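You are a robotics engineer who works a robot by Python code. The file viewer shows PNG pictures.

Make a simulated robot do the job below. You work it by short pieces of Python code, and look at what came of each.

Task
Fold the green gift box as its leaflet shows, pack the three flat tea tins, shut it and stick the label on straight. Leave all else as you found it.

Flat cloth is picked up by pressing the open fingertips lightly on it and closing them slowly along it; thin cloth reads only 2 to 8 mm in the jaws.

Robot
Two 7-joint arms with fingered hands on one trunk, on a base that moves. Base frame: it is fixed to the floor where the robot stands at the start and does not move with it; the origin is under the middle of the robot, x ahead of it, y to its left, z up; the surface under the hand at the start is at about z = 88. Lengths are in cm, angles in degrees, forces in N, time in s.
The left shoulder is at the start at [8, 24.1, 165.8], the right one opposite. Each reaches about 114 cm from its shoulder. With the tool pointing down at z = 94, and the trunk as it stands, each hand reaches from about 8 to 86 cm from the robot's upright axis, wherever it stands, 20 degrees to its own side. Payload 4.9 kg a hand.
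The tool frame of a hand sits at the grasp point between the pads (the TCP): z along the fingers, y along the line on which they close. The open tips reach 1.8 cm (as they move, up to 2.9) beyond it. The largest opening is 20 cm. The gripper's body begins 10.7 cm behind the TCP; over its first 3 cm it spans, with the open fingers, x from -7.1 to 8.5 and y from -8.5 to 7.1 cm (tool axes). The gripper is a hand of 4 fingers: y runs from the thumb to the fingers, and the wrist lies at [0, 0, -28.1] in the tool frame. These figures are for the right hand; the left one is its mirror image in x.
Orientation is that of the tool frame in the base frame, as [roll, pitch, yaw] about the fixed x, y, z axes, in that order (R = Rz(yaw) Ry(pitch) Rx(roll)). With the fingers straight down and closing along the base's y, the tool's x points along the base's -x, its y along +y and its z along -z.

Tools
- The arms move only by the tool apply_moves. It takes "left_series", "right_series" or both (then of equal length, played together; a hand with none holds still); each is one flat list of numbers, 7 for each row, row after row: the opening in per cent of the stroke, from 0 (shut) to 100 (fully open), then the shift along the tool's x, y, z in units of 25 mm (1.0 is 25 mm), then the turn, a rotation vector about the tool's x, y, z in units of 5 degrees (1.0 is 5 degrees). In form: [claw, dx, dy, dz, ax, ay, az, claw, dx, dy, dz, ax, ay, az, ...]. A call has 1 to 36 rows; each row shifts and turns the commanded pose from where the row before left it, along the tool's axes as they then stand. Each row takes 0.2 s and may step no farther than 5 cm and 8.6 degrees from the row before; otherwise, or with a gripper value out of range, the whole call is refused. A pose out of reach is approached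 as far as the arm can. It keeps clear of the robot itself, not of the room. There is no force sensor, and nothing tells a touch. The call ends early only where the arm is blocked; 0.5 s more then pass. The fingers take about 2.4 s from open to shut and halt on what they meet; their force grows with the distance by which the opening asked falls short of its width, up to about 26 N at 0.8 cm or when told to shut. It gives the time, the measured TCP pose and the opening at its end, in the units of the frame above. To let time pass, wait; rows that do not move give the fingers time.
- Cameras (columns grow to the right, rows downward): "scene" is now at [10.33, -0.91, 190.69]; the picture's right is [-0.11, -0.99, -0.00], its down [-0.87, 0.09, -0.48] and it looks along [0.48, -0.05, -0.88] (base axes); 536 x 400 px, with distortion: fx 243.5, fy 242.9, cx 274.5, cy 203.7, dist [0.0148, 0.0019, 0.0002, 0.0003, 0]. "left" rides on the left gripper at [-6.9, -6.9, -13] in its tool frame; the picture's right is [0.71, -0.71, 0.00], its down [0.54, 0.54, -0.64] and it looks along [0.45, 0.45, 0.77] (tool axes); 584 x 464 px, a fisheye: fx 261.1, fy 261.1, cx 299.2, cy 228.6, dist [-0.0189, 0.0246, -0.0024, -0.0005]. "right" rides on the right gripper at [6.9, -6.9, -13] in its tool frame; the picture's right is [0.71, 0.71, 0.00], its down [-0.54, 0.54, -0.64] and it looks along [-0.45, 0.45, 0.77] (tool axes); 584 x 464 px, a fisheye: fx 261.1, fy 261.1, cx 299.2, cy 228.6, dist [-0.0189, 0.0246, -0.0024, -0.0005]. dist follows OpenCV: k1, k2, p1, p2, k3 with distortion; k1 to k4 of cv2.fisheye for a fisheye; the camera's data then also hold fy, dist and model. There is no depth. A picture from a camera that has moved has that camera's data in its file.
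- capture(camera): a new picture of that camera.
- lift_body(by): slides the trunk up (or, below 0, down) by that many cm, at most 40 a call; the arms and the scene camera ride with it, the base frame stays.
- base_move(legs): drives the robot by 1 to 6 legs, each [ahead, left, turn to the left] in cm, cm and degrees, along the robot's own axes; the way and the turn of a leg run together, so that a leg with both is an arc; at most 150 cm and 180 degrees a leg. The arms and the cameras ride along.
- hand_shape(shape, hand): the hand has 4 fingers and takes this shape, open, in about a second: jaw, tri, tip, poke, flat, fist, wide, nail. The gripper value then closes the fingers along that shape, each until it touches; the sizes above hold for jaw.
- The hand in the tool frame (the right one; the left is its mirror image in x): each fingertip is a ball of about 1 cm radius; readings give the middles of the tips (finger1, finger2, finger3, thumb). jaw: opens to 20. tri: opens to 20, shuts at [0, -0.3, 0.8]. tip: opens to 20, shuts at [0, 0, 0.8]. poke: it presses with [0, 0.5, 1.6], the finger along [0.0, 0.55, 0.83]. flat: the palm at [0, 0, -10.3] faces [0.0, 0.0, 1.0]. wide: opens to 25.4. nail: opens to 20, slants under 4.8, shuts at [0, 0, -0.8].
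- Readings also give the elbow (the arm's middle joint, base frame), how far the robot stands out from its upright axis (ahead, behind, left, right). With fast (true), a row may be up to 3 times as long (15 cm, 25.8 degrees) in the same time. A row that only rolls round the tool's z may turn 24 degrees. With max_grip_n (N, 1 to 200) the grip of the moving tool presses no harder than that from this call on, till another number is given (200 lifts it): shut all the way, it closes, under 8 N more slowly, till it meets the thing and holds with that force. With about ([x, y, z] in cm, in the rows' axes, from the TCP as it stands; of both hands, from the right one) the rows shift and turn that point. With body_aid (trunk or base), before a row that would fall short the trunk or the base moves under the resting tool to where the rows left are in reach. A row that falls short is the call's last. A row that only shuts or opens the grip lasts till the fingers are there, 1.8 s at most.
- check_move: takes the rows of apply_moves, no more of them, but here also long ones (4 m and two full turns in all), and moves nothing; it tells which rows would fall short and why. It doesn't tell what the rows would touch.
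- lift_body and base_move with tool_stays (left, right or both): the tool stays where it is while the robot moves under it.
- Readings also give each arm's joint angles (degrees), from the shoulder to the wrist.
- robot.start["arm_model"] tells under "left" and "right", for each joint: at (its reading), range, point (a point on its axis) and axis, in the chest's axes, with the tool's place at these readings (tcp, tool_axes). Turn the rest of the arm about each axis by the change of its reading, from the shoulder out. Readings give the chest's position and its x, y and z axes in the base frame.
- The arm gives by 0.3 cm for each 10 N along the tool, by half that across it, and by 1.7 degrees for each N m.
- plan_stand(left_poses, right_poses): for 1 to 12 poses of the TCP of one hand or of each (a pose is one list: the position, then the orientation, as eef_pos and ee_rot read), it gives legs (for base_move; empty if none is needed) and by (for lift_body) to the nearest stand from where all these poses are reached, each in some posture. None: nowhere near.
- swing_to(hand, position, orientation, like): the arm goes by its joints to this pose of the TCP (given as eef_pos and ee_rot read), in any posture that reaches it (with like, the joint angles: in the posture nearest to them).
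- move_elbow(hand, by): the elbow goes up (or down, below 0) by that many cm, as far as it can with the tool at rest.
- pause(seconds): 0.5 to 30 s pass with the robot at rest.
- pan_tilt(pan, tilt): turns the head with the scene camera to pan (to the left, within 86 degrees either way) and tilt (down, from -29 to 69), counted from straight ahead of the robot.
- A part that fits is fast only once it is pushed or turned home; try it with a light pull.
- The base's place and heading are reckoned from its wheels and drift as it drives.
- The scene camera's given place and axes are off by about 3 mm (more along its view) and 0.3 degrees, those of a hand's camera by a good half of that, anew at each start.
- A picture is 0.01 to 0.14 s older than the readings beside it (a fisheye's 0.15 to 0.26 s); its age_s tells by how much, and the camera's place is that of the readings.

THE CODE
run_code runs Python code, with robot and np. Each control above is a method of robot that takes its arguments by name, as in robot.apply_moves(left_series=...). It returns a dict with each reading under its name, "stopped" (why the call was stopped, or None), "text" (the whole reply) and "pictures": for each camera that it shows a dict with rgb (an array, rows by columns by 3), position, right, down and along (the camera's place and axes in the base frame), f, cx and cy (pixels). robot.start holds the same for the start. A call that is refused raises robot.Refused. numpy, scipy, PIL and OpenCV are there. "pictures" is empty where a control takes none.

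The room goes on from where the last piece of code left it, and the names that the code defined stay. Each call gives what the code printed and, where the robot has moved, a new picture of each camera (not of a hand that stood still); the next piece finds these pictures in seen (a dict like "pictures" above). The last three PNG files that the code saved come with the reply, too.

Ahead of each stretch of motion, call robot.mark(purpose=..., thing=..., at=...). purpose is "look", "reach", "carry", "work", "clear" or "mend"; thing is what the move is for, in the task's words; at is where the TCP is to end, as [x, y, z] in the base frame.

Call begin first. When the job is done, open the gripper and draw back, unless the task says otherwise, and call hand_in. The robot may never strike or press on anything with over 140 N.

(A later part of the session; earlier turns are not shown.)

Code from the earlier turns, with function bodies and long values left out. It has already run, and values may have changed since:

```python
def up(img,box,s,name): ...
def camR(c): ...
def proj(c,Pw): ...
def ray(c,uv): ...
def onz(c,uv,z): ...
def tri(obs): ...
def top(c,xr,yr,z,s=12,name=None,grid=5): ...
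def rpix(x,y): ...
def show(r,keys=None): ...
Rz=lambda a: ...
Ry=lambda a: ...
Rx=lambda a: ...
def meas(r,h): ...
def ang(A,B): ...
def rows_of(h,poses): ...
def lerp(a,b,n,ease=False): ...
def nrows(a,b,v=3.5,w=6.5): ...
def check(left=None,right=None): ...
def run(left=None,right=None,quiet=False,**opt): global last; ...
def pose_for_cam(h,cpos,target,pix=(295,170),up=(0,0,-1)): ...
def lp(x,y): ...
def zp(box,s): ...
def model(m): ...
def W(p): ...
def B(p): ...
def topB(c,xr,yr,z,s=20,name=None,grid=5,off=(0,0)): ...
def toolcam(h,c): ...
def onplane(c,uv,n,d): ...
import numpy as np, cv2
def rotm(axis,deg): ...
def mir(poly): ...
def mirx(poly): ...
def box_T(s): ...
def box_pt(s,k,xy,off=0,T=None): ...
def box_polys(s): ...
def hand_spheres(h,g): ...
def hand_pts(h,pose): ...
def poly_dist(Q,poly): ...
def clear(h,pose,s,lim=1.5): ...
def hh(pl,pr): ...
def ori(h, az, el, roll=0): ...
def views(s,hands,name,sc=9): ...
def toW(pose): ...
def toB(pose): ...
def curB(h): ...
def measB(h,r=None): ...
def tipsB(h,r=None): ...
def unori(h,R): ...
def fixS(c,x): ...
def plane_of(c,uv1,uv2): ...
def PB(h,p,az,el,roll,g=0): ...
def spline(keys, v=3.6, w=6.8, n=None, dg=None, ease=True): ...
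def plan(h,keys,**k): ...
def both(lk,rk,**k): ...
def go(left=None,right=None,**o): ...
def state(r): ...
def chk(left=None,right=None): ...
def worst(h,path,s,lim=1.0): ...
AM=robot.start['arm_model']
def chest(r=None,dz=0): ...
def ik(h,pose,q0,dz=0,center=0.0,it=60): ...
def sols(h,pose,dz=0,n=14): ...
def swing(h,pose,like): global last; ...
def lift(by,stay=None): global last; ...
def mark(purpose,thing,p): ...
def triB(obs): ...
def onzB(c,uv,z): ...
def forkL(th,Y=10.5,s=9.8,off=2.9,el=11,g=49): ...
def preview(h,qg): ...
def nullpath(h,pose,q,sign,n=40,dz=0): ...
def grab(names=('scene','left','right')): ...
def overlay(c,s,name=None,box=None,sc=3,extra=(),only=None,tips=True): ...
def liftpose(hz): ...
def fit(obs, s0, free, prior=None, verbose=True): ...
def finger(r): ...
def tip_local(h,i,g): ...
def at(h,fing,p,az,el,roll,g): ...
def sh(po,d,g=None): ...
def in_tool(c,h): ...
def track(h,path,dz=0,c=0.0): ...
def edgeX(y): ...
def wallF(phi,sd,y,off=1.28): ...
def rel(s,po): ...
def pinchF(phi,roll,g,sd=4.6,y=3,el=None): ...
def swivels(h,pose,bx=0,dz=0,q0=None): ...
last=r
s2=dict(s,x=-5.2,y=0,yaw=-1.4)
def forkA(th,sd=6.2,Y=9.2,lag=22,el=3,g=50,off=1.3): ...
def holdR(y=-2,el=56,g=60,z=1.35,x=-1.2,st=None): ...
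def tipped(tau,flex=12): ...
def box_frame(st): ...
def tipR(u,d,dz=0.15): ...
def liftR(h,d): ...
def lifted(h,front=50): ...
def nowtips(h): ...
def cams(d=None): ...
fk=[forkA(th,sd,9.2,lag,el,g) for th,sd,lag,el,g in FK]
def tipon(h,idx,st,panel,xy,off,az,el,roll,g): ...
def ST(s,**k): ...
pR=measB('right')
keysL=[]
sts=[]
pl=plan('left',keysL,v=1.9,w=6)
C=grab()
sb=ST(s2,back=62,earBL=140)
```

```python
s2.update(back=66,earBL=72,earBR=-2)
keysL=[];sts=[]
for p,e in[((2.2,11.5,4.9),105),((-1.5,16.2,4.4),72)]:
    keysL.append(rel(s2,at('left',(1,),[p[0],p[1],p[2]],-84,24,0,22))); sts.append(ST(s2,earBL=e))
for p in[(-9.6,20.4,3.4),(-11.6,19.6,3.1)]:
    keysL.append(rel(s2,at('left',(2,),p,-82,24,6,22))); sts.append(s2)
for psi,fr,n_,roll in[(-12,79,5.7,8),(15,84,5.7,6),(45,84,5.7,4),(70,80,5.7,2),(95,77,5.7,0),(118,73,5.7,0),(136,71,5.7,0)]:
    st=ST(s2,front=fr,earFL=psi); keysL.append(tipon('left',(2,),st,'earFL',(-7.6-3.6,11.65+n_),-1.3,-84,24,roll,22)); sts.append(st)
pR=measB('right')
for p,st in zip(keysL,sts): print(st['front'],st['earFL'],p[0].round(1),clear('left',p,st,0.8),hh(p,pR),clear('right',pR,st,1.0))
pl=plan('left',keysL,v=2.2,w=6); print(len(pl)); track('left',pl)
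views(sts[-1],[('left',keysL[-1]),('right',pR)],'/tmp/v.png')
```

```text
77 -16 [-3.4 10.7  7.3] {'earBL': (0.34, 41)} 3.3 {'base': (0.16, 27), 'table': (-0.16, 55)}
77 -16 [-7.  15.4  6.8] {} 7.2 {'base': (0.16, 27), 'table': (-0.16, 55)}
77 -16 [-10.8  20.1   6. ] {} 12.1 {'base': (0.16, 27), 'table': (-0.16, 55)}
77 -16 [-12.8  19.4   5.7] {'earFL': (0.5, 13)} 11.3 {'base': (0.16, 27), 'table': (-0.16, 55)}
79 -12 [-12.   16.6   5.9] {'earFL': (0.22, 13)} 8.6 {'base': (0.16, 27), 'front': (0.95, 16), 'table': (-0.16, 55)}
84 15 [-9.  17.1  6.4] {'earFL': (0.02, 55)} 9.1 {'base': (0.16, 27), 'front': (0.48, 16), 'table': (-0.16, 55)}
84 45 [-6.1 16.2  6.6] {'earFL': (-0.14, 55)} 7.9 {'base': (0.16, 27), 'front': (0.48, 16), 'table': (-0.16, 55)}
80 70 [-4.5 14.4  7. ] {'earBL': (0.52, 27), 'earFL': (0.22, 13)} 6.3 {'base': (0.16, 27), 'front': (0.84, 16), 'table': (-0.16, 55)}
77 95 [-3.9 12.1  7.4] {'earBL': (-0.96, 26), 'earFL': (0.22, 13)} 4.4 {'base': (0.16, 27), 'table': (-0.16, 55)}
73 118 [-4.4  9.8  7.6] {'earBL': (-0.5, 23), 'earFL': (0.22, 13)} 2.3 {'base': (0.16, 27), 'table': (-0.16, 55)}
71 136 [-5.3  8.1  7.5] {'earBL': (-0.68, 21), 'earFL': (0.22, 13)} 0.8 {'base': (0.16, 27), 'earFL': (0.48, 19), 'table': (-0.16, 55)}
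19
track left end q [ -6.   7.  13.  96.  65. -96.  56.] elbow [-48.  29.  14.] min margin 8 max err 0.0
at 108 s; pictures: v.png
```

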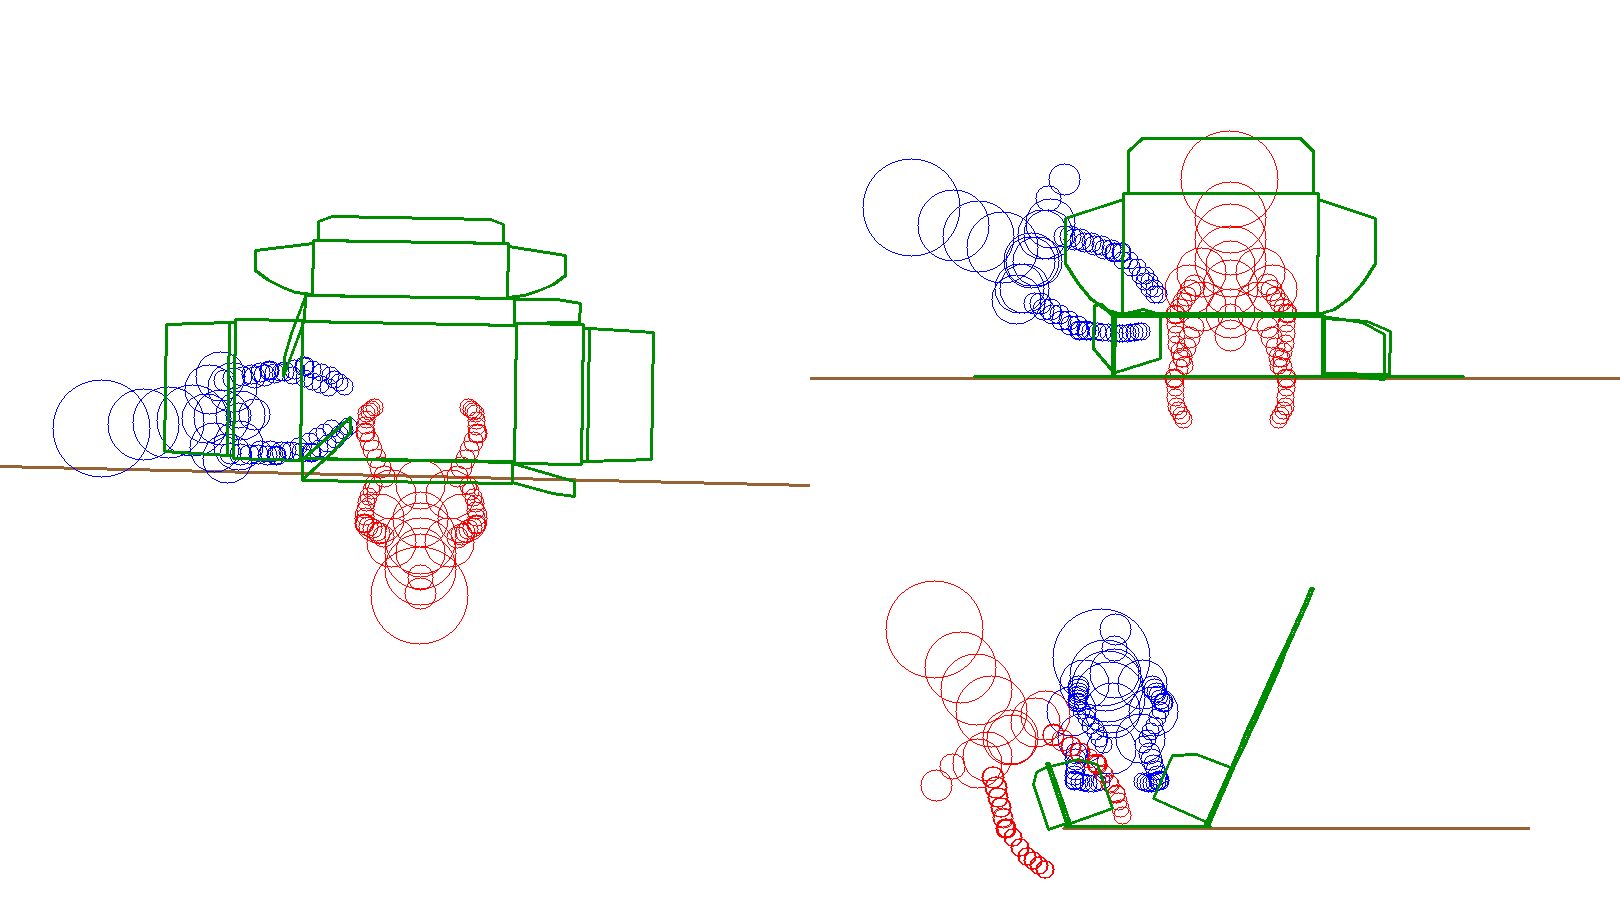

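```python
keysL=[];sts=[]
for p,e,g_,az in[((2.2,11.5,4.9),105,22,-84),((-1.8,16.2,4.2),72,17,-80)]:
    keysL.append(rel(s2,at('left',(1,),[p[0],p[1],p[2]],az,24,0,g_))); sts.append(ST(s2,earBL=e))
for p in[(-9.0,20.5,4.6),(-11.7,19.9,4.4)]:
    keysL.append(rel(s2,at('left',(3,),p,-76,24,4,8))); sts.append(s2)
for psi,fr,n_,az in[(-12,79,5.6,-78),(15,85,5.6,-78),(45,85,5.6,-76),(70,81,5.6,-74),(95,77,5.6,-74),(118,73,5.6,-74),(137,70,5.6,-76)]:
    st=ST(s2,front=fr,earFL=psi); keysL.append(tipon('left',(3,),st,'earFL',(-7.6-4.4,11.65+n_),-1.3,az,24,0,8)); sts.append(st)
for p,st in zip(keysL,sts): print(st['front'],st['earFL'],p[0].round(1),clear('left',p,st,0.8),hh(p,pR),clear('right',pR,st,1.0).get('earFL'))
pl=plan('left',keysL,v=2.2,w=6); print(len(pl)); track('left',pl)
views(sts[-1],[('left',keysL[-1]),('right',pR)],'/tmp/v.png')
```

```text
77 -16 [-3.4 10.7  7.3] {'earBL': (0.34, 41)} 3.3 None
77 -16 [-7.  15.5  6.3] {} 7.2 None
77 -16 [-11.2  21.7   3.8] {} 14.4 None
77 -16 [-13.9  21.2   3.6] {'earFL': (0.57, 55)} 14.0 None
79 -12 [-13.1  18.1   3.2] {'earFL': (-0.31, 27), 'sideL': (0.53, 26), 'rimL': (0.57, 25), 'inL': (0.14, 19), 'table': (0.37, 19)} 11.3 None
85 15 [-10.1  18.6   3.7] {'earFL': (-0.6, 27), 'inL': (0.68, 19)} 11.2 None
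85 45 [-7.3 17.7  4. ] {'earFL': (-0.55, 41)} 9.9 None
81 70 [-5.9 16.   4.4] {'earFL': (0.22, 55)} 8.1 None
77 95 [-5.5 13.6  4.9] {'earFL': (0.22, 55)} 5.8 None
73 118 [-6.1 11.4  5.2] {'earFL': (0.22, 55)} 3.4 None
70 137 [-7.1  9.6  5.1] {'front': (0.59, 8), 'earFL': (0.15, 13)} 1.7 (0.42, 19)
20
track left end q [ -5.   0.  13. 101.  65. -88.  57.] elbow [-54.  30.  13.] min margin 13 max err 0.0
at 108 s; pictures: v.png
```

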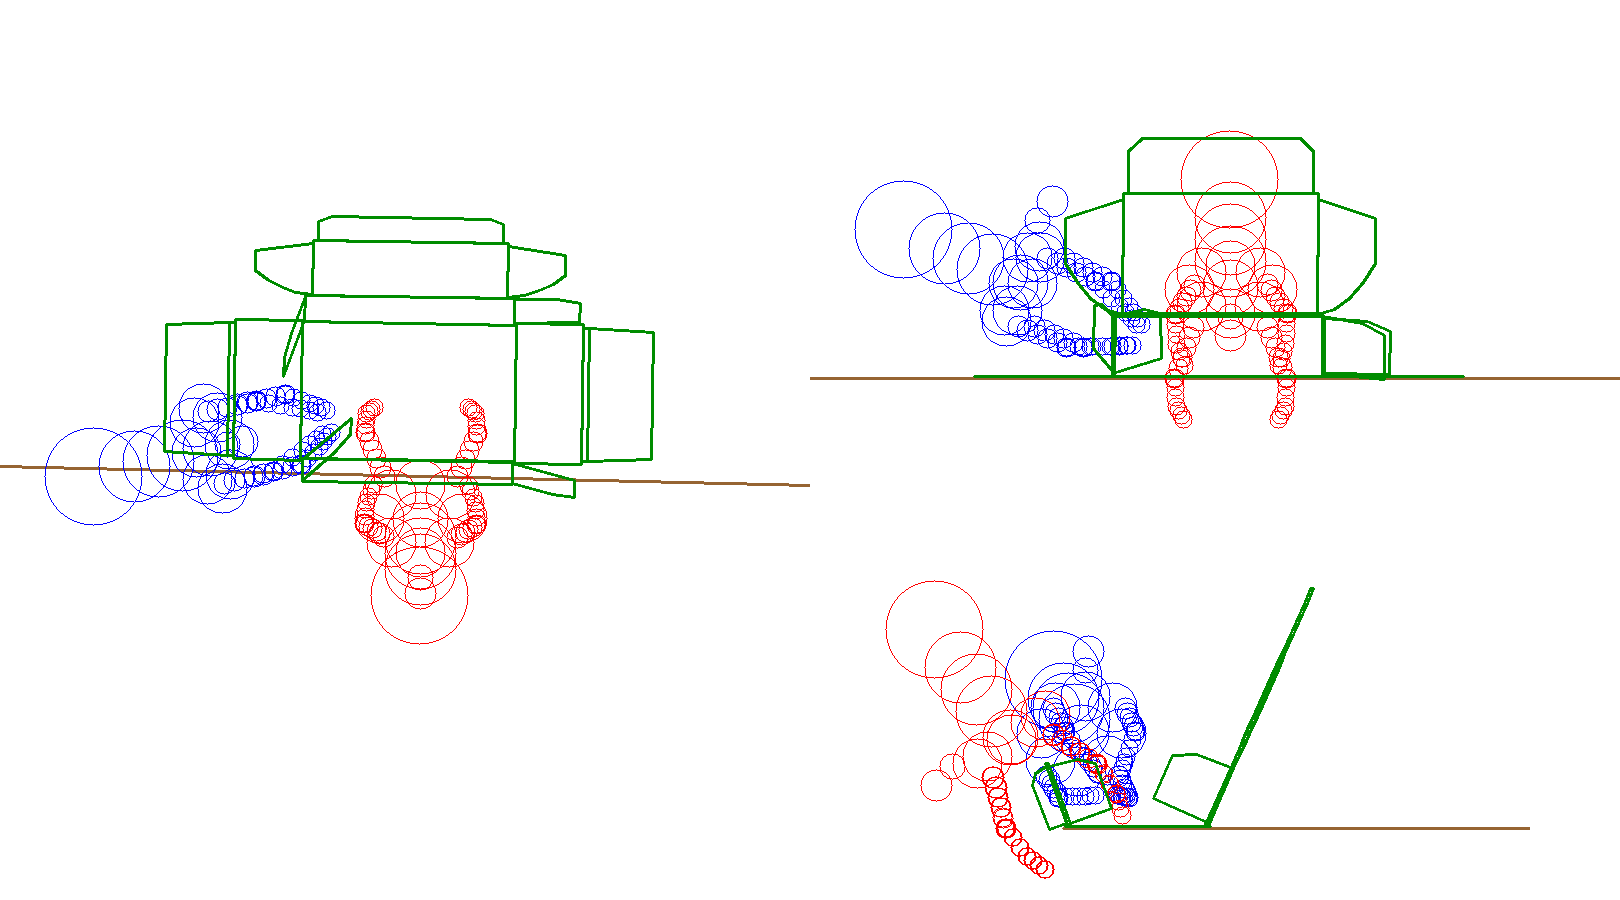

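```python
keysL=[];sts=[]
for p,e,g_,az in[((2.2,11.5,4.9),105,20,-84),((-2.2,16.4,4.2),72,10,-81)]:
    keysL.append(rel(s2,at('left',(1,),[p[0],p[1],p[2]],az,24,0,g_))); sts.append(ST(s2,earBL=e))
A4=(0,1,2,3)
for p in[(-8.8,20.9,3.7),(-12.2,20.0,3.5)]:
    keysL.append(rel(s2,at('left',A4,p,-79,24,0,0))); sts.append(s2)
for psi,fr,n_,az,off in[(-12,79,5.4,-80,2.3),(15,85,5.4,-80,2.3),(45,85,5.5,-78,2.1),(70,81,5.5,-76,1.8),(95,77,5.6,-75,1.7),(118,73,5.6,-75,1.8),(138,70,5.6,-77,1.9)]:
    st=ST(s2,front=fr,earFL=psi); keysL.append(tipon('left',A4,st,'earFL',(-7.6-3.5,11.65+n_),-off,az,24,0,0)); sts.append(st)
for p,st in zip(keysL,sts): print(st['front'],st['earFL'],p[0].round(1),clear('left',p,st,0.8),hh(p,pR),clear('right',pR,st,1.0).get('earFL'))
pl=plan('left',keysL,v=2.2,w=6); print(len(pl)); track('left',pl)
```

```text
77 -16 [-3.3 10.7  7.2] {'earBL': (0.2, 41)} 3.5 None
77 -16 [-6.9 16.   5.8] {} 8.0 None
77 -16 [-12.1  21.4   4. ] {} 14.5 None
77 -16 [-15.6  20.5   3.8] {'earFL': (0.42, 41)} 13.5 None
79 -12 [-15.   17.    3.3] {'earFL': (-1.02, 37)} 10.1 None
85 15 [-12.1  17.9   3.9] {'earFL': (0.06, 37)} 11.2 None
85 45 [-8.9 17.4  4.2] {'earFL': (0.36, 41)} 10.1 None
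81 70 [-7.1 15.6  4.7] {'earFL': (0.33, 41)} 8.1 None
77 95 [-6.3 13.2  5.2] {'earFL': (0.12, 55)} 5.7 None
73 118 [-6.6 11.   5.5] {'earFL': (0.13, 55)} 3.4 None
70 138 [-7.5  9.1  5.5] {'front': (0.79, 7), 'earFL': (0.21, 13)} 1.6 (0.35, 19)
22
track left end q [ -5.   0.  12. 101.  65. -89.  58.] elbow [-54.  30.  13.] min margin 10 max err 0.0
at 108 s; pictures: none, as the robot has not moved
```

```python
keysL[4]=tipon('left',A4,ST(s2,front=79,earFL=-6),'earFL',(-7.6-3.5,11.65+5.9),-2.7,-80,24,0,0)
pl=plan('left',keysL,v=2.2,w=6)
mark('work','green gift box: fold front-left ear in',keysL[-1][0])
r=go(left=pl)
C=grab()
sb=ST(s2,front=70,earFL=138)
overlay(C['scene'],sb,'/tmp/a.png',(180,95,360,245),7)
overlay(C['left'],sb,'/tmp/b.png',None,2)
```

```text
t 112.4 stopped None chest z 145.65
left [-7.81  9.27  5.23] [-78.   24.    0.2] gap 0.0 err [-0.3   0.13 -0.31] 0.3 elbow [-54.  30.  13.] q [-3.8, -0.9, 11.2, 101.9, 65.4, -89.1, 57.1]
right [-10.02  -1.84  -0.97] [  -0.3   55.1 -179.9] gap 12.83 err [ 0.3  -0.08  0.91] 1.9 elbow [-63. -19.  13.] q [-18.0, -10.4, -9.4, 118.7, -16.5, -76.6, -19.8]
at 112 s; pictures: scene, left, a.png, b.png
```

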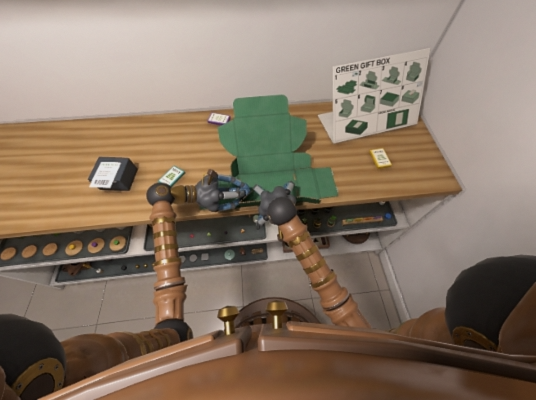

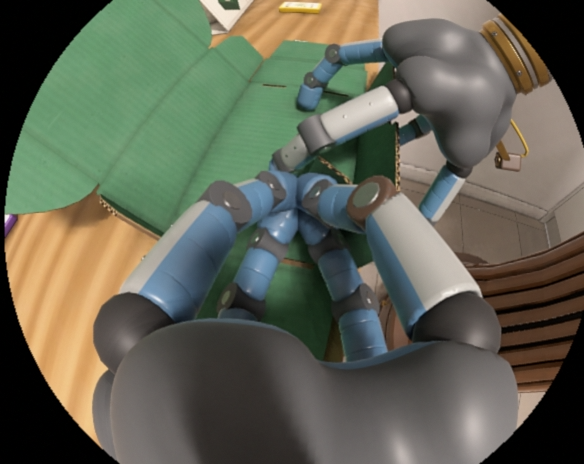

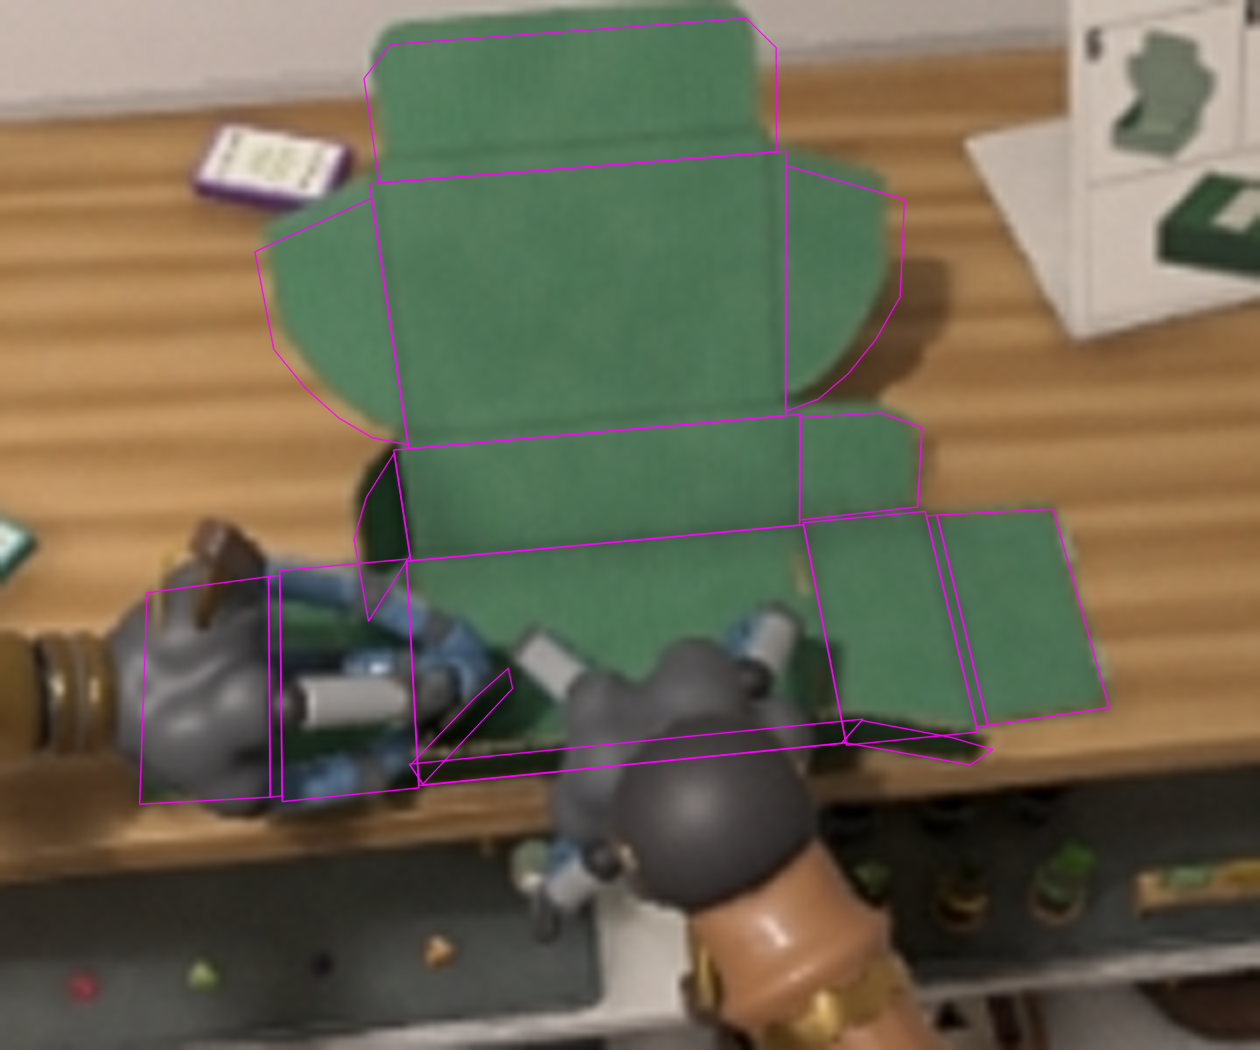

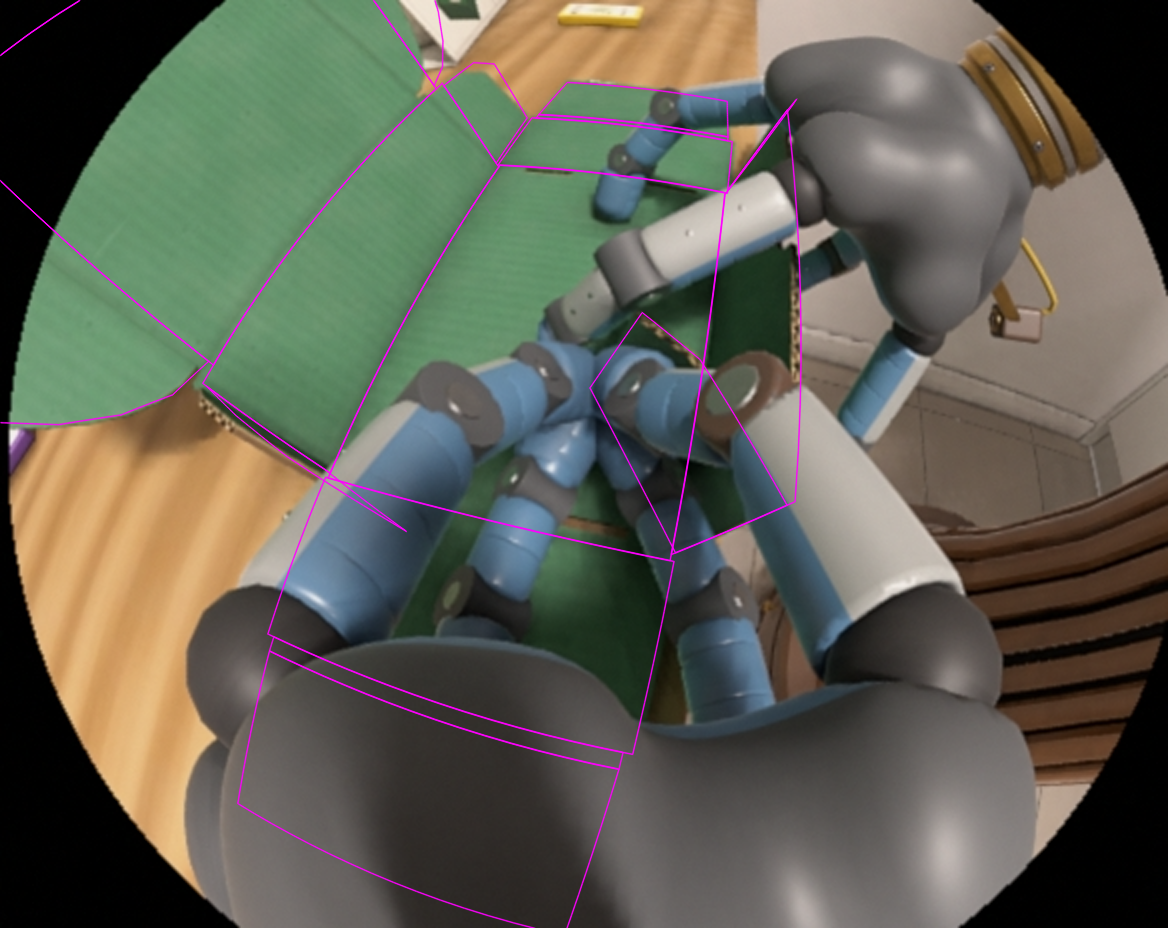

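```python
zz=zp((180,95),7); S=C['scene']; Lc=C['left']
up(S['rgb'],(180,90,360,240),7,'/tmp/c.png')
up(Lc['rgb'],(0,0,400,320),3,'/tmp/d.png')
```

```text
at 112 s; pictures: c.png, d.png
```

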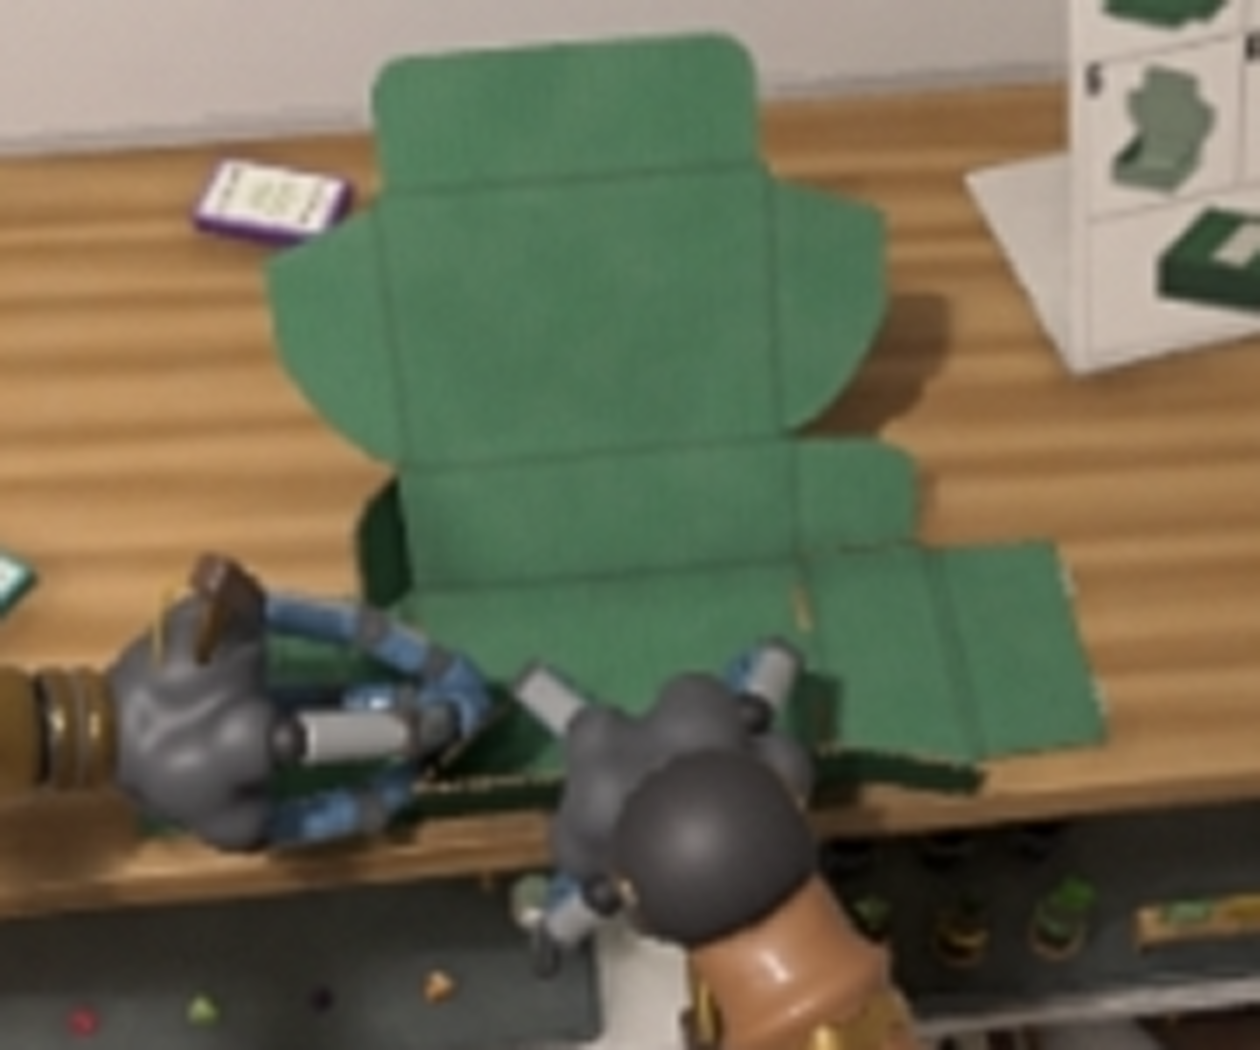

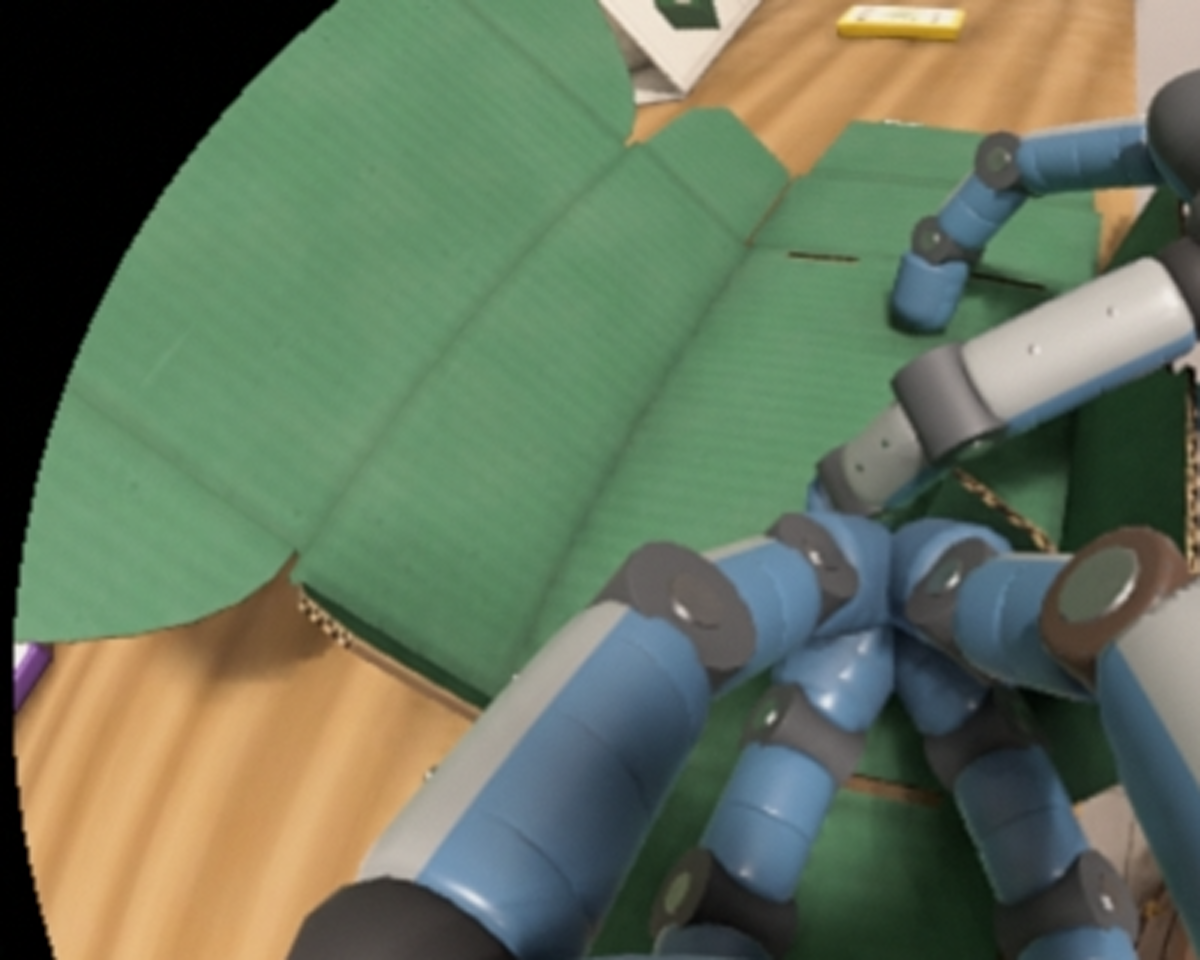

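```python
zs=zp((180,90),7); zl=zp((0,0),3)
ob=[(S,zs(1058,541),'inR',(7.03,-27.05)),(S,zs(1106,742),'inR',(-7.03,-27.05)),(S,zs(805,558),'base',(7.7,-11.75)),(S,zs(413,594),'base',(7.7,11.75)),
(S,zs(783,433),'back',(14.9,-10.8)),(S,zs(407,468),'back',(14.9,10.8)),(S,zs(765,163),'lid',(29.85,-10.8)),(S,zs(376,197),'lid',(29.85,10.8)),(S,zs(884,210),'dustR',(26.8,-17.2)),(S,zs(264,262),'dustL',(26.8,17.2)),
(Lc,zl(297,548),'back',(14.9,10.8)),(Lc,zl(632,147),'back',(14.9,-10.8)),(Lc,zl(750,243),'base',(7.7,-11.75)),(Lc,zl(850,122),'inR',(7.03,-27.05)),(Lc,zl(790,255),'base',(5.65,-11.35)),(Lc,zl(858,259),'base',(2.45,-11.35))]
s3=fit(ob,s2,['x','y','yaw','back','lid'])
```

```text
{'x': -3.5, 'y': -0.5, 'yaw': -1.3, 'z': 0.1, 'front': 77.0, 'earFL': -16.0, 'earFR': -16.0, 'back': 53.9, 'lid': -7.5, 'earBL': 72.0, 'earBR': -2.0}
[[-0.3, 0.5], [0.7, 0.2], [-0.2, -0.0], [-0.2, -0.3], [0.2, 1.0], [0.8, 0.4], [0.8, 0.5], [0.6, -0.2], [0.3, 0.9], [0.9, 0.0], [2.7, 0.6], [-0.3, -0.1], [-0.8, 1.3], [0.9, 0.1], [-1.1, -0.4], [-0.7, 0.2]]
at 112 s; pictures: none, as the robot has not moved
```

```python
s2.update(x=-3.5,y=-0.5,yaw=-1.3,back=54,lid=-7.5,earBL=72,earFL=69,front=77)
sT=ST(s2,x=-8.9)
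# R hook: find hand X where fingers touch the front wall leaning at 68
for zt in(3.5,4.3,5.0):
    for xt in np.arange(-14,-19,-0.1):
        p=at('right',(1,2),[xt,-1.8,zt],-1.3,57,180,64); c=clear('right',p,ST(sT,front=68),1)
        if c.get('front',(9,))[0]<0.2: print(zt,round(xt,1),c); break
def sidefork(h,st,which,al,s,rho,g,bx=-6.0,off=1.25):
    # h's fingertip `which` ('A' outside / 'U' inside of the side wall) at distance s from the crease, wall angle al
    sg=1 if h=='left' else -1; t=np.radians(al); o=off if which=='A' else -off
    p=[bx,sg*(11.9+s*np.cos(t)+o*np.sin(t)),0.15+s*np.sin(t)-o*np.cos(t)]
    return rel(st,at(h,(2,) if which=='A' else (3,),p,0,0,sg*rho,g))
def tipsof(h,p): return np.array([p[1]@tip_local(h,i,p[2])+p[0] for i in range(4)])
pRh=at('right',(1,2),[-10.6,-1.8,1.35],-1.3,55,180,64)
print(tipsof('left',sidefork('left',sT,'A',0,5.9,-15,25)).round(1))
for al,lag in[(0,15),(15,15),(30,18),(45,22),(55,24),(65,24),(75,24),(85,24)]:
    p=sidefork('left',sT,'A',al,6.1,al-lag,25); print(al,p[0].round(1),clear('left',p,ST(sT,sideL=al),1.0),hh(p,pRh))
for rho in(-15,50,125):
    print(rho); sols('left',sidefork('left',sT,'A',20,6,rho,25))
print(last['left_joint angles'])
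```

```text
3.5 -16.6 {'front': (0.11, 27)}
4.3 -16.9 {'front': (0.13, 27)}
5.0 -17.2 {'front': (0.11, 27)}
[[-14.4  23.5   2.4]
 [-14.4  22.2  -2.4]
 [-14.5  17.4  -1.1]
 [-14.5  18.7   3.7]]
0 [-15.2  20.7   0.6] {'sideL': (0.18, 13), 'rimL': (0.77, 13)} 8.1
15 [-15.2  20.2   3. ] {'sideL': (0.18, 13), 'rimL': (0.77, 13)} 8.7
30 [-15.3  19.4   5.1] {'sideL': (0.18, 13), 'rimL': (0.77, 13), 'inL': (0.84, 41)} 6.9
45 [-15.3  18.1   6.8] {'earFL': (0.9, 53), 'sideL': (0.18, 13), 'rimL': (0.77, 13), 'inL': (0.4, 41)} 5.0
55 [-15.3  16.9   7.8] {'front': (0.77, 50), 'earFL': (0.3, 55), 'sideL': (0.18, 13), 'rimL': (0.77, 13), 'inL': (0.17, 41)} 3.5
65 [-15.3  15.5   8.6] {'front': (0.58, 50), 'earFL': (0.33, 55), 'sideL': (0.17, 13), 'rimL': (0.77, 13), 'inL': (0.17, 41)} 2.0
75 [-15.4  14.    9.2] {'front': (0.12, 50), 'earFL': (0.75, 13), 'sideL': (0.17, 13), 'rimL': (0.77, 13), 'inL': (0.18, 41)} 0.7
85 [-15.4  12.4   9.5] {'front': (-0.59, 50), 'earFL': (-0.23, 13), 'sideL': (0.17, 13), 'rimL': (0.77, 13), 'inL': (0.18, 41)} -0.2
-15
    [-25. -34.  -1. 108.  59.  30.  94.] elbow [-78.  39.  18.] margin 32
    [-41. -34.   5. 108.  72.  39.  86.] elbow [-74.  44.  18.] margin 32
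    [ -48.  -35.    8.  108. -104.  -43.  -95.] elbow [-72.  47.  19.] margin 31
    [ 52. -46. -22. 108. 109. -38.  17.] elbow [-75.   6.  24.] margin 20
    [  61.  -48.  -22.  108.  -77.   44. -160.] elbow [-73.   2.  25.] margin 12
50
    [-40. -33.   1. 110.  75.  40.  15.] elbow [-74.  43.  18.] margin 33
    [  9. -37. -18. 110.  16.  17.  59.] elbow [-81.  25.  19.] margin 29
    [ 16. -38. -20. 110.  -3.  17.  76.] elbow [-82.  22.  20.] margin 28
    [  -7.  -34.  -12.  110. -133.  -23. -147.] elbow [-80.  32.  18.] margin 25
    [ 51. -48. -25. 110. 111. -34. -52.] elbow [-77.   5.  25.] margin 18
125
    [ -56.  -29.    5.  104. -100.  -52.  120.] elbow [-68.  45.  17.] margin 37
    [  1. -33. -19. 104.  37.  25. -34.] elbow [-79.  28.  18.] margin 33
    [ 30. -40. -26. 104. -24.  23.  16.] elbow [-80.  15.  21.] margin 26
    [  61.  -51.  -26.  104.  108.  -43. -131.] elbow [-73.   0.  27.] margin 15
[-3.8, -0.9, 11.2, 101.9, 65.4, -89.1, 57.1]
at 112 s; pictures: none, as the robot has not moved
```

```python
fork0=sidefork('left',sT,'A',0,6.0,-12,25,off=1.9)
pre=sh(fork0,(-4.5,0,0))
kl=[PB('left',(-8.6,15.5,5.6),-76,23,0,6),PB('left',(-13.5,20.5,6.2),-55,16,-2,18),PB('left',(-19.3,21.5,4.2),-25,7,-7,25),pre]
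pl=plan('left',kl,v=2.6,w=6.0); print(len(pl)); track('left',pl)
RH=lambda x,z,y=-1.8,el=57:at('right',(1,2),[x,y,z],-1.3,el,180,64)
kr1=[RH(-5.6,2.6),RH(-9.5,4.0),RH(-13,4.0),RH(-16.8,4.0)]
pr1=plan('right',kr1,v=1.6)
pr2=spline([kr1[-1],RH(-12.2,3.3),RH(-10.7,2.0),RH(-10.6,0.5)],v=1.8)
prr=[curB('right')]*3+pr1+pr2; print(len(pr1),len(pr2)); track('right',prr)
n=max(len(pl),len(prr)); pl=plan('left',kl,n=max(n,len(pl)))
def bx(i):
    xs=[tipsof('right',p)[1:3,0].mean() for p in prr[:min(i,3+len(pr1)-1)+1]]; return min(-3.5,min(xs)+7.9)
print(worst('left',pl,lambda i:ST(s2,x=bx(i)),1.5)); print(min(hh(a_,prr[min(i,len(prr)-1)]) for i,a_ in enumerate(pl)))
print(worst('right',pr2,sT,1.0))
chk(pl,prr+[prr[-1]]*(len(pl)-len(prr)))
```

```text
18
track left end q [ 45. -47. -17. 105. 121. -39.   5.] elbow [-79.   8.  24.] min margin 19 max err 0.0
10 5
track right end q [-19. -15. -11. 122. -18. -78. -17.] elbow [-67. -20.  13.] min margin 15 max err 0.0
{'front': (1.33, 11, 0), 'earFL': (-0.97, 40, 1)}
3.6
{'front': (0.41, 21, 0), 'base': (-0.74, 27, 4), 'table': (-0.5, 27, 4)}
left hand would fall short: row 17, 18 (row 17: the arm would meet the robot's body; short by 0.4 cm and 2.0 degrees; another posture of the arm reaches the last pose; with body_aid the robot looks for a place from which the rows are in reach)
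left fingertips at the last pose, as now bent (base frame): [[47.3, 16.1, 88.4], [47.4, 15.8, 87.1], [47.5, 14.6, 87.4], [47.5, 14.9, 88.7]]
right fingertips at the last pose, as now bent (base frame): [[51.0, -1.2, 82.8], [59.6, 0.7, 88.5], [61.7, -9.6, 88.5], [53.1, -11.4, 82.8]]
at 112 s; pictures: scene
```

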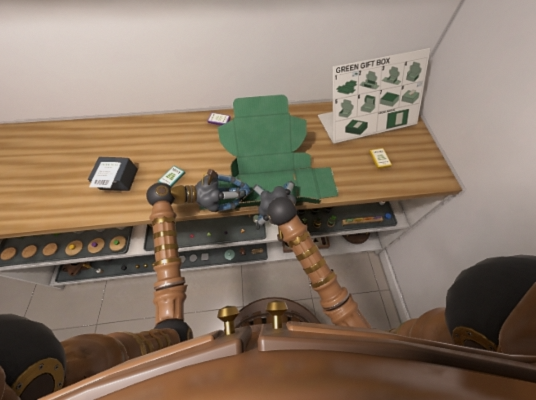

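```python
print(AM['left']['range'])
def poseq(h,q,g):
    cp,cR=chest(None,0); t,Rt=fk(h,q); return toB((cR@t+cp,cR@Rt,g))
q0=np.array(last['left_joint angles'])
q1,_,_,_=ik('left',kl[1],q0)
for seed in([-25,-34,-1,108,59,30,94],[-41,-34,5,108,72,39,86],[-10,-34,-8,108,40,25,105]):
    q2,e,pts,mg=ik('left',pre,seed); print(q2.round(0),pts[3].round(0))
    ks=[kl[0],kl[1]]+[poseq('left',q1+(q2-q1)*u,25) for u in(.2,.4,.6,.8)]+[pre]
    print([ (k[0].round(0).tolist(),unori('left',k[1]).round(0).tolist()) for k in ks[2:]])
    p_=plan('left',ks,v=2.6,w=6); track('left',p_); print(worst('left',p_[4:],sT,1.5)); chk(p_)
```

```text
[[-107.0, 107.0], [-66.0, 124.0], [-147.0, 147.0], [2.0, 147.0], [-164.0, 164.0], [-115.0, 115.0], [-172.0, 172.0]]
[-27. -37.  -3. 105.  55.  37.  96.] [-79.  40.  19.]
[([-11.0, 19.0, 2.0], [-43.0, 17.0, -6.0]), ([-10.0, 18.0, -1.0], [-30.0, 17.0, -8.0]), ([-11.0, 18.0, -2.0], [-19.0, 15.0, -9.0]), ([-15.0, 19.0, -2.0], [-9.0, 9.0, -10.0]), ([-20.0, 20.0, 0.0], [-1.0, -0.0, -12.0])]
track left end q [ 41. -46. -17. 105. 126. -36.   1.] elbow [-80.  10.  24.] min margin 20 max err 0.0
{'inL': (-1.09, 22, 4), 'table': (-1.07, 21, 5), 'sideL': (-1.06, 55, 9), 'rimL': (-0.43, 41, 7), 'earFL': (0.65, 54, 7)}
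every row is in reach
left fingertips at the last pose, as now bent (base frame): [[47.3, 16.1, 88.5], [47.4, 15.8, 87.2], [47.5, 14.6, 87.4], [47.4, 14.9, 88.7]]
[-42. -37.   1. 105.  68.  45.  89.] [-75.  46.  19.]
[([-10.0, 17.0, 3.0], [-43.0, 15.0, -6.0]), ([-10.0, 16.0, 1.0], [-32.0, 14.0, -8.0]), ([-11.0, 16.0, -1.0], [-21.0, 12.0, -9.0]), ([-15.0, 17.0, -1.0], [-10.0, 7.0, -10.0]), ([-20.0, 20.0, 0.0], [-1.0, -0.0, -12.0])]
track left end q [ 41. -46. -17. 105. 126. -36.   2.] elbow [-80.  10.  24.] min margin 20 max err 0.0
{'inL': (-1.19, 16, 5), 'earFL': (-1.07, 53, 6), 'sideL': (-1.02, 11, 5), 'rimL': (-0.73, 27, 5), 'table': (-1.15, 19, 5), 'base': (1.34, 13, 6), 'front': (1.01, 47, 9)}
every row is in reach
left fingertips at the last pose, as now bent (base frame): [[47.3, 16.2, 88.4], [47.3, 15.8, 87.1], [47.5, 14.6, 87.4], [47.4, 14.9, 88.7]]
[-13. -38.  -7. 105.  39.  30. 107.] [-82.  35.  20.]
[([-11.0, 20.0, 1.0], [-41.0, 20.0, -7.0]), ([-10.0, 21.0, -3.0], [-28.0, 22.0, -8.0]), ([-12.0, 21.0, -4.0], [-15.0, 19.0, -8.0]), ([-15.0, 21.0, -3.0], [-6.0, 11.0, -9.0]), ([-20.0, 20.0, 0.0], [-1.0, -0.0, -12.0])]
track left end q [ 42. -46. -17. 105. 125. -36.   2.] elbow [-80.   9.  24.] min margin 20 max err 0.0
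{'inL': (-1.09, 36, 11), 'sideL': (-1.05, 53, 8), 'rimL': (-0.98, 54, 12), 'table': (-1.03, 22, 5)}
every row is in reach
left fingertips at the last pose, as now bent (base frame): [[47.3, 16.1, 88.4], [47.4, 15.8, 87.1], [47.5, 14.5, 87.4], [47.4, 14.9, 88.7]]
at 112 s; pictures: scene
```

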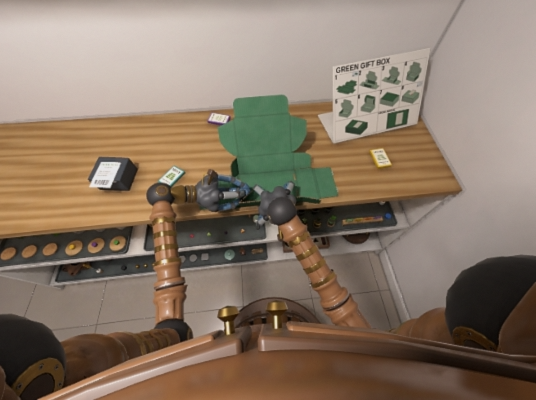

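```python
def trk(h,path,q=None,dz=0):
    q=np.array(last[h+'_joint angles'] if q is None else q,float); Q=[q]; E=[]; err=0
    P=[]
    for po in path:
        q,e,pts,mg=ik(h,po,q,dz); Q.append(q); E.append(pts[3]); err=max(err,e)
    Q=np.array(Q); rg=np.array(AM[h]['range'])
    return Q,np.array(E),err,np.minimum(Q-rg[:,0],rg[:,1]-Q).min()
pre=sh(fork0,(-4.0,0,0))
for elm in(12,15,18,21,24,27,30,34):
    kl=[PB('left',(-8.6,15.5,5.8),-74,24,0,6),PB('left',(-13.0,20.0,6.2),-50,(24+elm)/2+1,-3,18),PB('left',(-18.3,21.2,4.6),-21,elm,-7,25),pre]
    p_=plan('left',kl,v=2.6,w=5.5); Q,E,err,mg=trk('left',p_)
    print(elm,len(p_),Q[-1].round(0),E[-1].round(0),'maxstep',abs(np.diff(Q,axis=0)).max().round(0),'mg',round(mg),worst('left',p_[5:],sT,1.0))
```

```text
12 19 [ 43. -46. -17. 105. 123. -37.   3.] [-79.   9.  24.] maxstep 13.0 mg 20 {}
15 20 [ 42. -46. -17. 105. 124. -36.   3.] [-79.   9.  24.] maxstep 17.0 mg 20 {}
18 20 [ 41. -46. -17. 105. 125. -36.   2.] [-80.  10.  23.] maxstep 24.0 mg 20 {}
21 20 [-34. -36.  -1. 105.  61.  40.  92.] [-77.  43.  19.] maxstep 27.0 mg 19 {}
24 21 [-31. -36.  -2. 105.  59.  38.  93.] [-78.  42.  19.] maxstep 18.0 mg 18 {}
27 21 [-25. -37.  -3. 105.  54.  35.  97.] [-79.  40.  19.] maxstep 15.0 mg 16 {}
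30 22 [-19. -37.  -5. 105.  47.  32. 101.] [-80.  37.  19.] maxstep 13.0 mg 15 {}
34 23 [-12. -37.  -7. 105.  39.  29. 107.] [-81.  35.  20.] maxstep 12.0 mg 13 {}
at 112 s; pictures: none, as the robot has not moved
```

```python
elm=28
kl=[PB('left',(-8.6,15.5,5.8),-74,24,0,6),PB('left',(-13.0,20.0,6.2),-50,27,-3,18),PB('left',(-18.6,21.2,4.8),-21,elm,-7,25),pre]
pl=plan('left',kl,v=2.6,w=5.8); print(len(pl),len(prr))
print(worst('left',pl[2:],lambda i:ST(s2,x=bx(i+2)),1.5))
ext=[fork0,sidefork('left',sT,'A',25,6,8,25),sidefork('left',sT,'A',50,6,28,25),sidefork('left',sT,'U',35,5.6,70,25),sidefork('left',sT,'U',25,5.6,120,25)]
t_=check([toW(p) for p in pl+ext],None); print(t_[:300])
if t_.startswith('every row'):
    mark('carry','green gift box: slide until the side flaps overhang the edge',prr[-1][0])
    r=go(left=pl,right=prr)
    print(tipsB('right'))
```

```text
21 18
{'earFL': (-0.4, 41, 0)}
every row is in reach
left fingertips at the last pose, as now bent (base frame): [[52.7, 12.1, 95.1], [52.4, 13.3, 95.7], [52.2, 13.9, 94.6], [52.5, 12.8, 94.0]]
t 117.2 stopped None chest z 145.79
left [-19.4   20.48  -0.03] [ -1.4  -0.3 -11.9] gap 5.09 err [-0.17 -0.   -0.19] 0.3 elbow [-81.  37.  20.] q [-17.7, -37.3, -5.4, 104.1, 43.7, 32.3, 104.3]
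right [-15.41  -1.85  -1.02] [  -1.4   55.8 -179.9] gap 12.9 err [ 0.01 -0.16  0.66] 1.2 elbow [-67. -21.  14.] q [-19.2, -15.9, -11.3, 123.2, -19.6, -77.5, -16.2]
[[-19.16   3.52  -4.59]
 [-10.37   3.36   1.37]
 [-10.63  -7.17   1.31]
 [-19.42  -6.98  -4.6 ]]
at 117 s; pictures: scene, right, left
```

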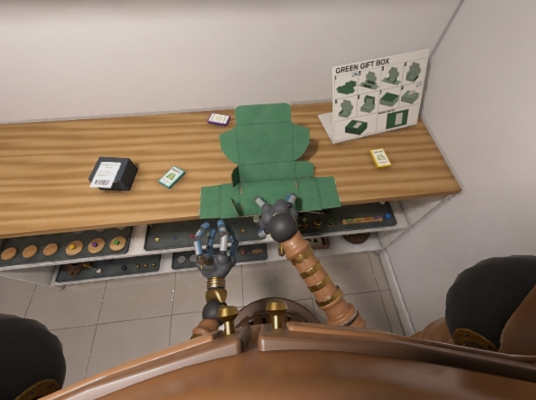

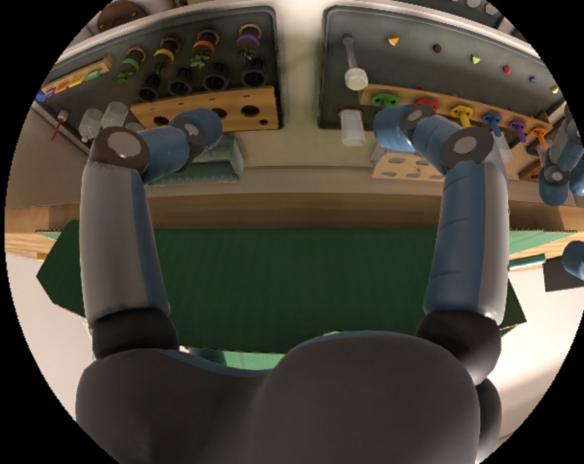

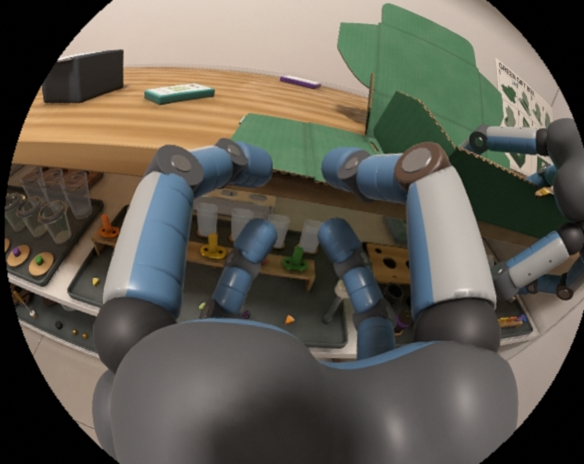

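```python
C=grab()
edge=[[[edgeX(y),y,0] for y in(-40,-20,0,20,40)]]
overlay(C['scene'],sT,'/tmp/a.png',(180,95,360,245),7,edge)
overlay(C['left'],sT,'/tmp/b.png',(180,0,584,260),3.2,edge)
overlay(C['right'],sT,'/tmp/c.png',(0,150,584,380),2.4,edge)
```

```text
at 117 s; pictures: a.png, b.png, c.png
```

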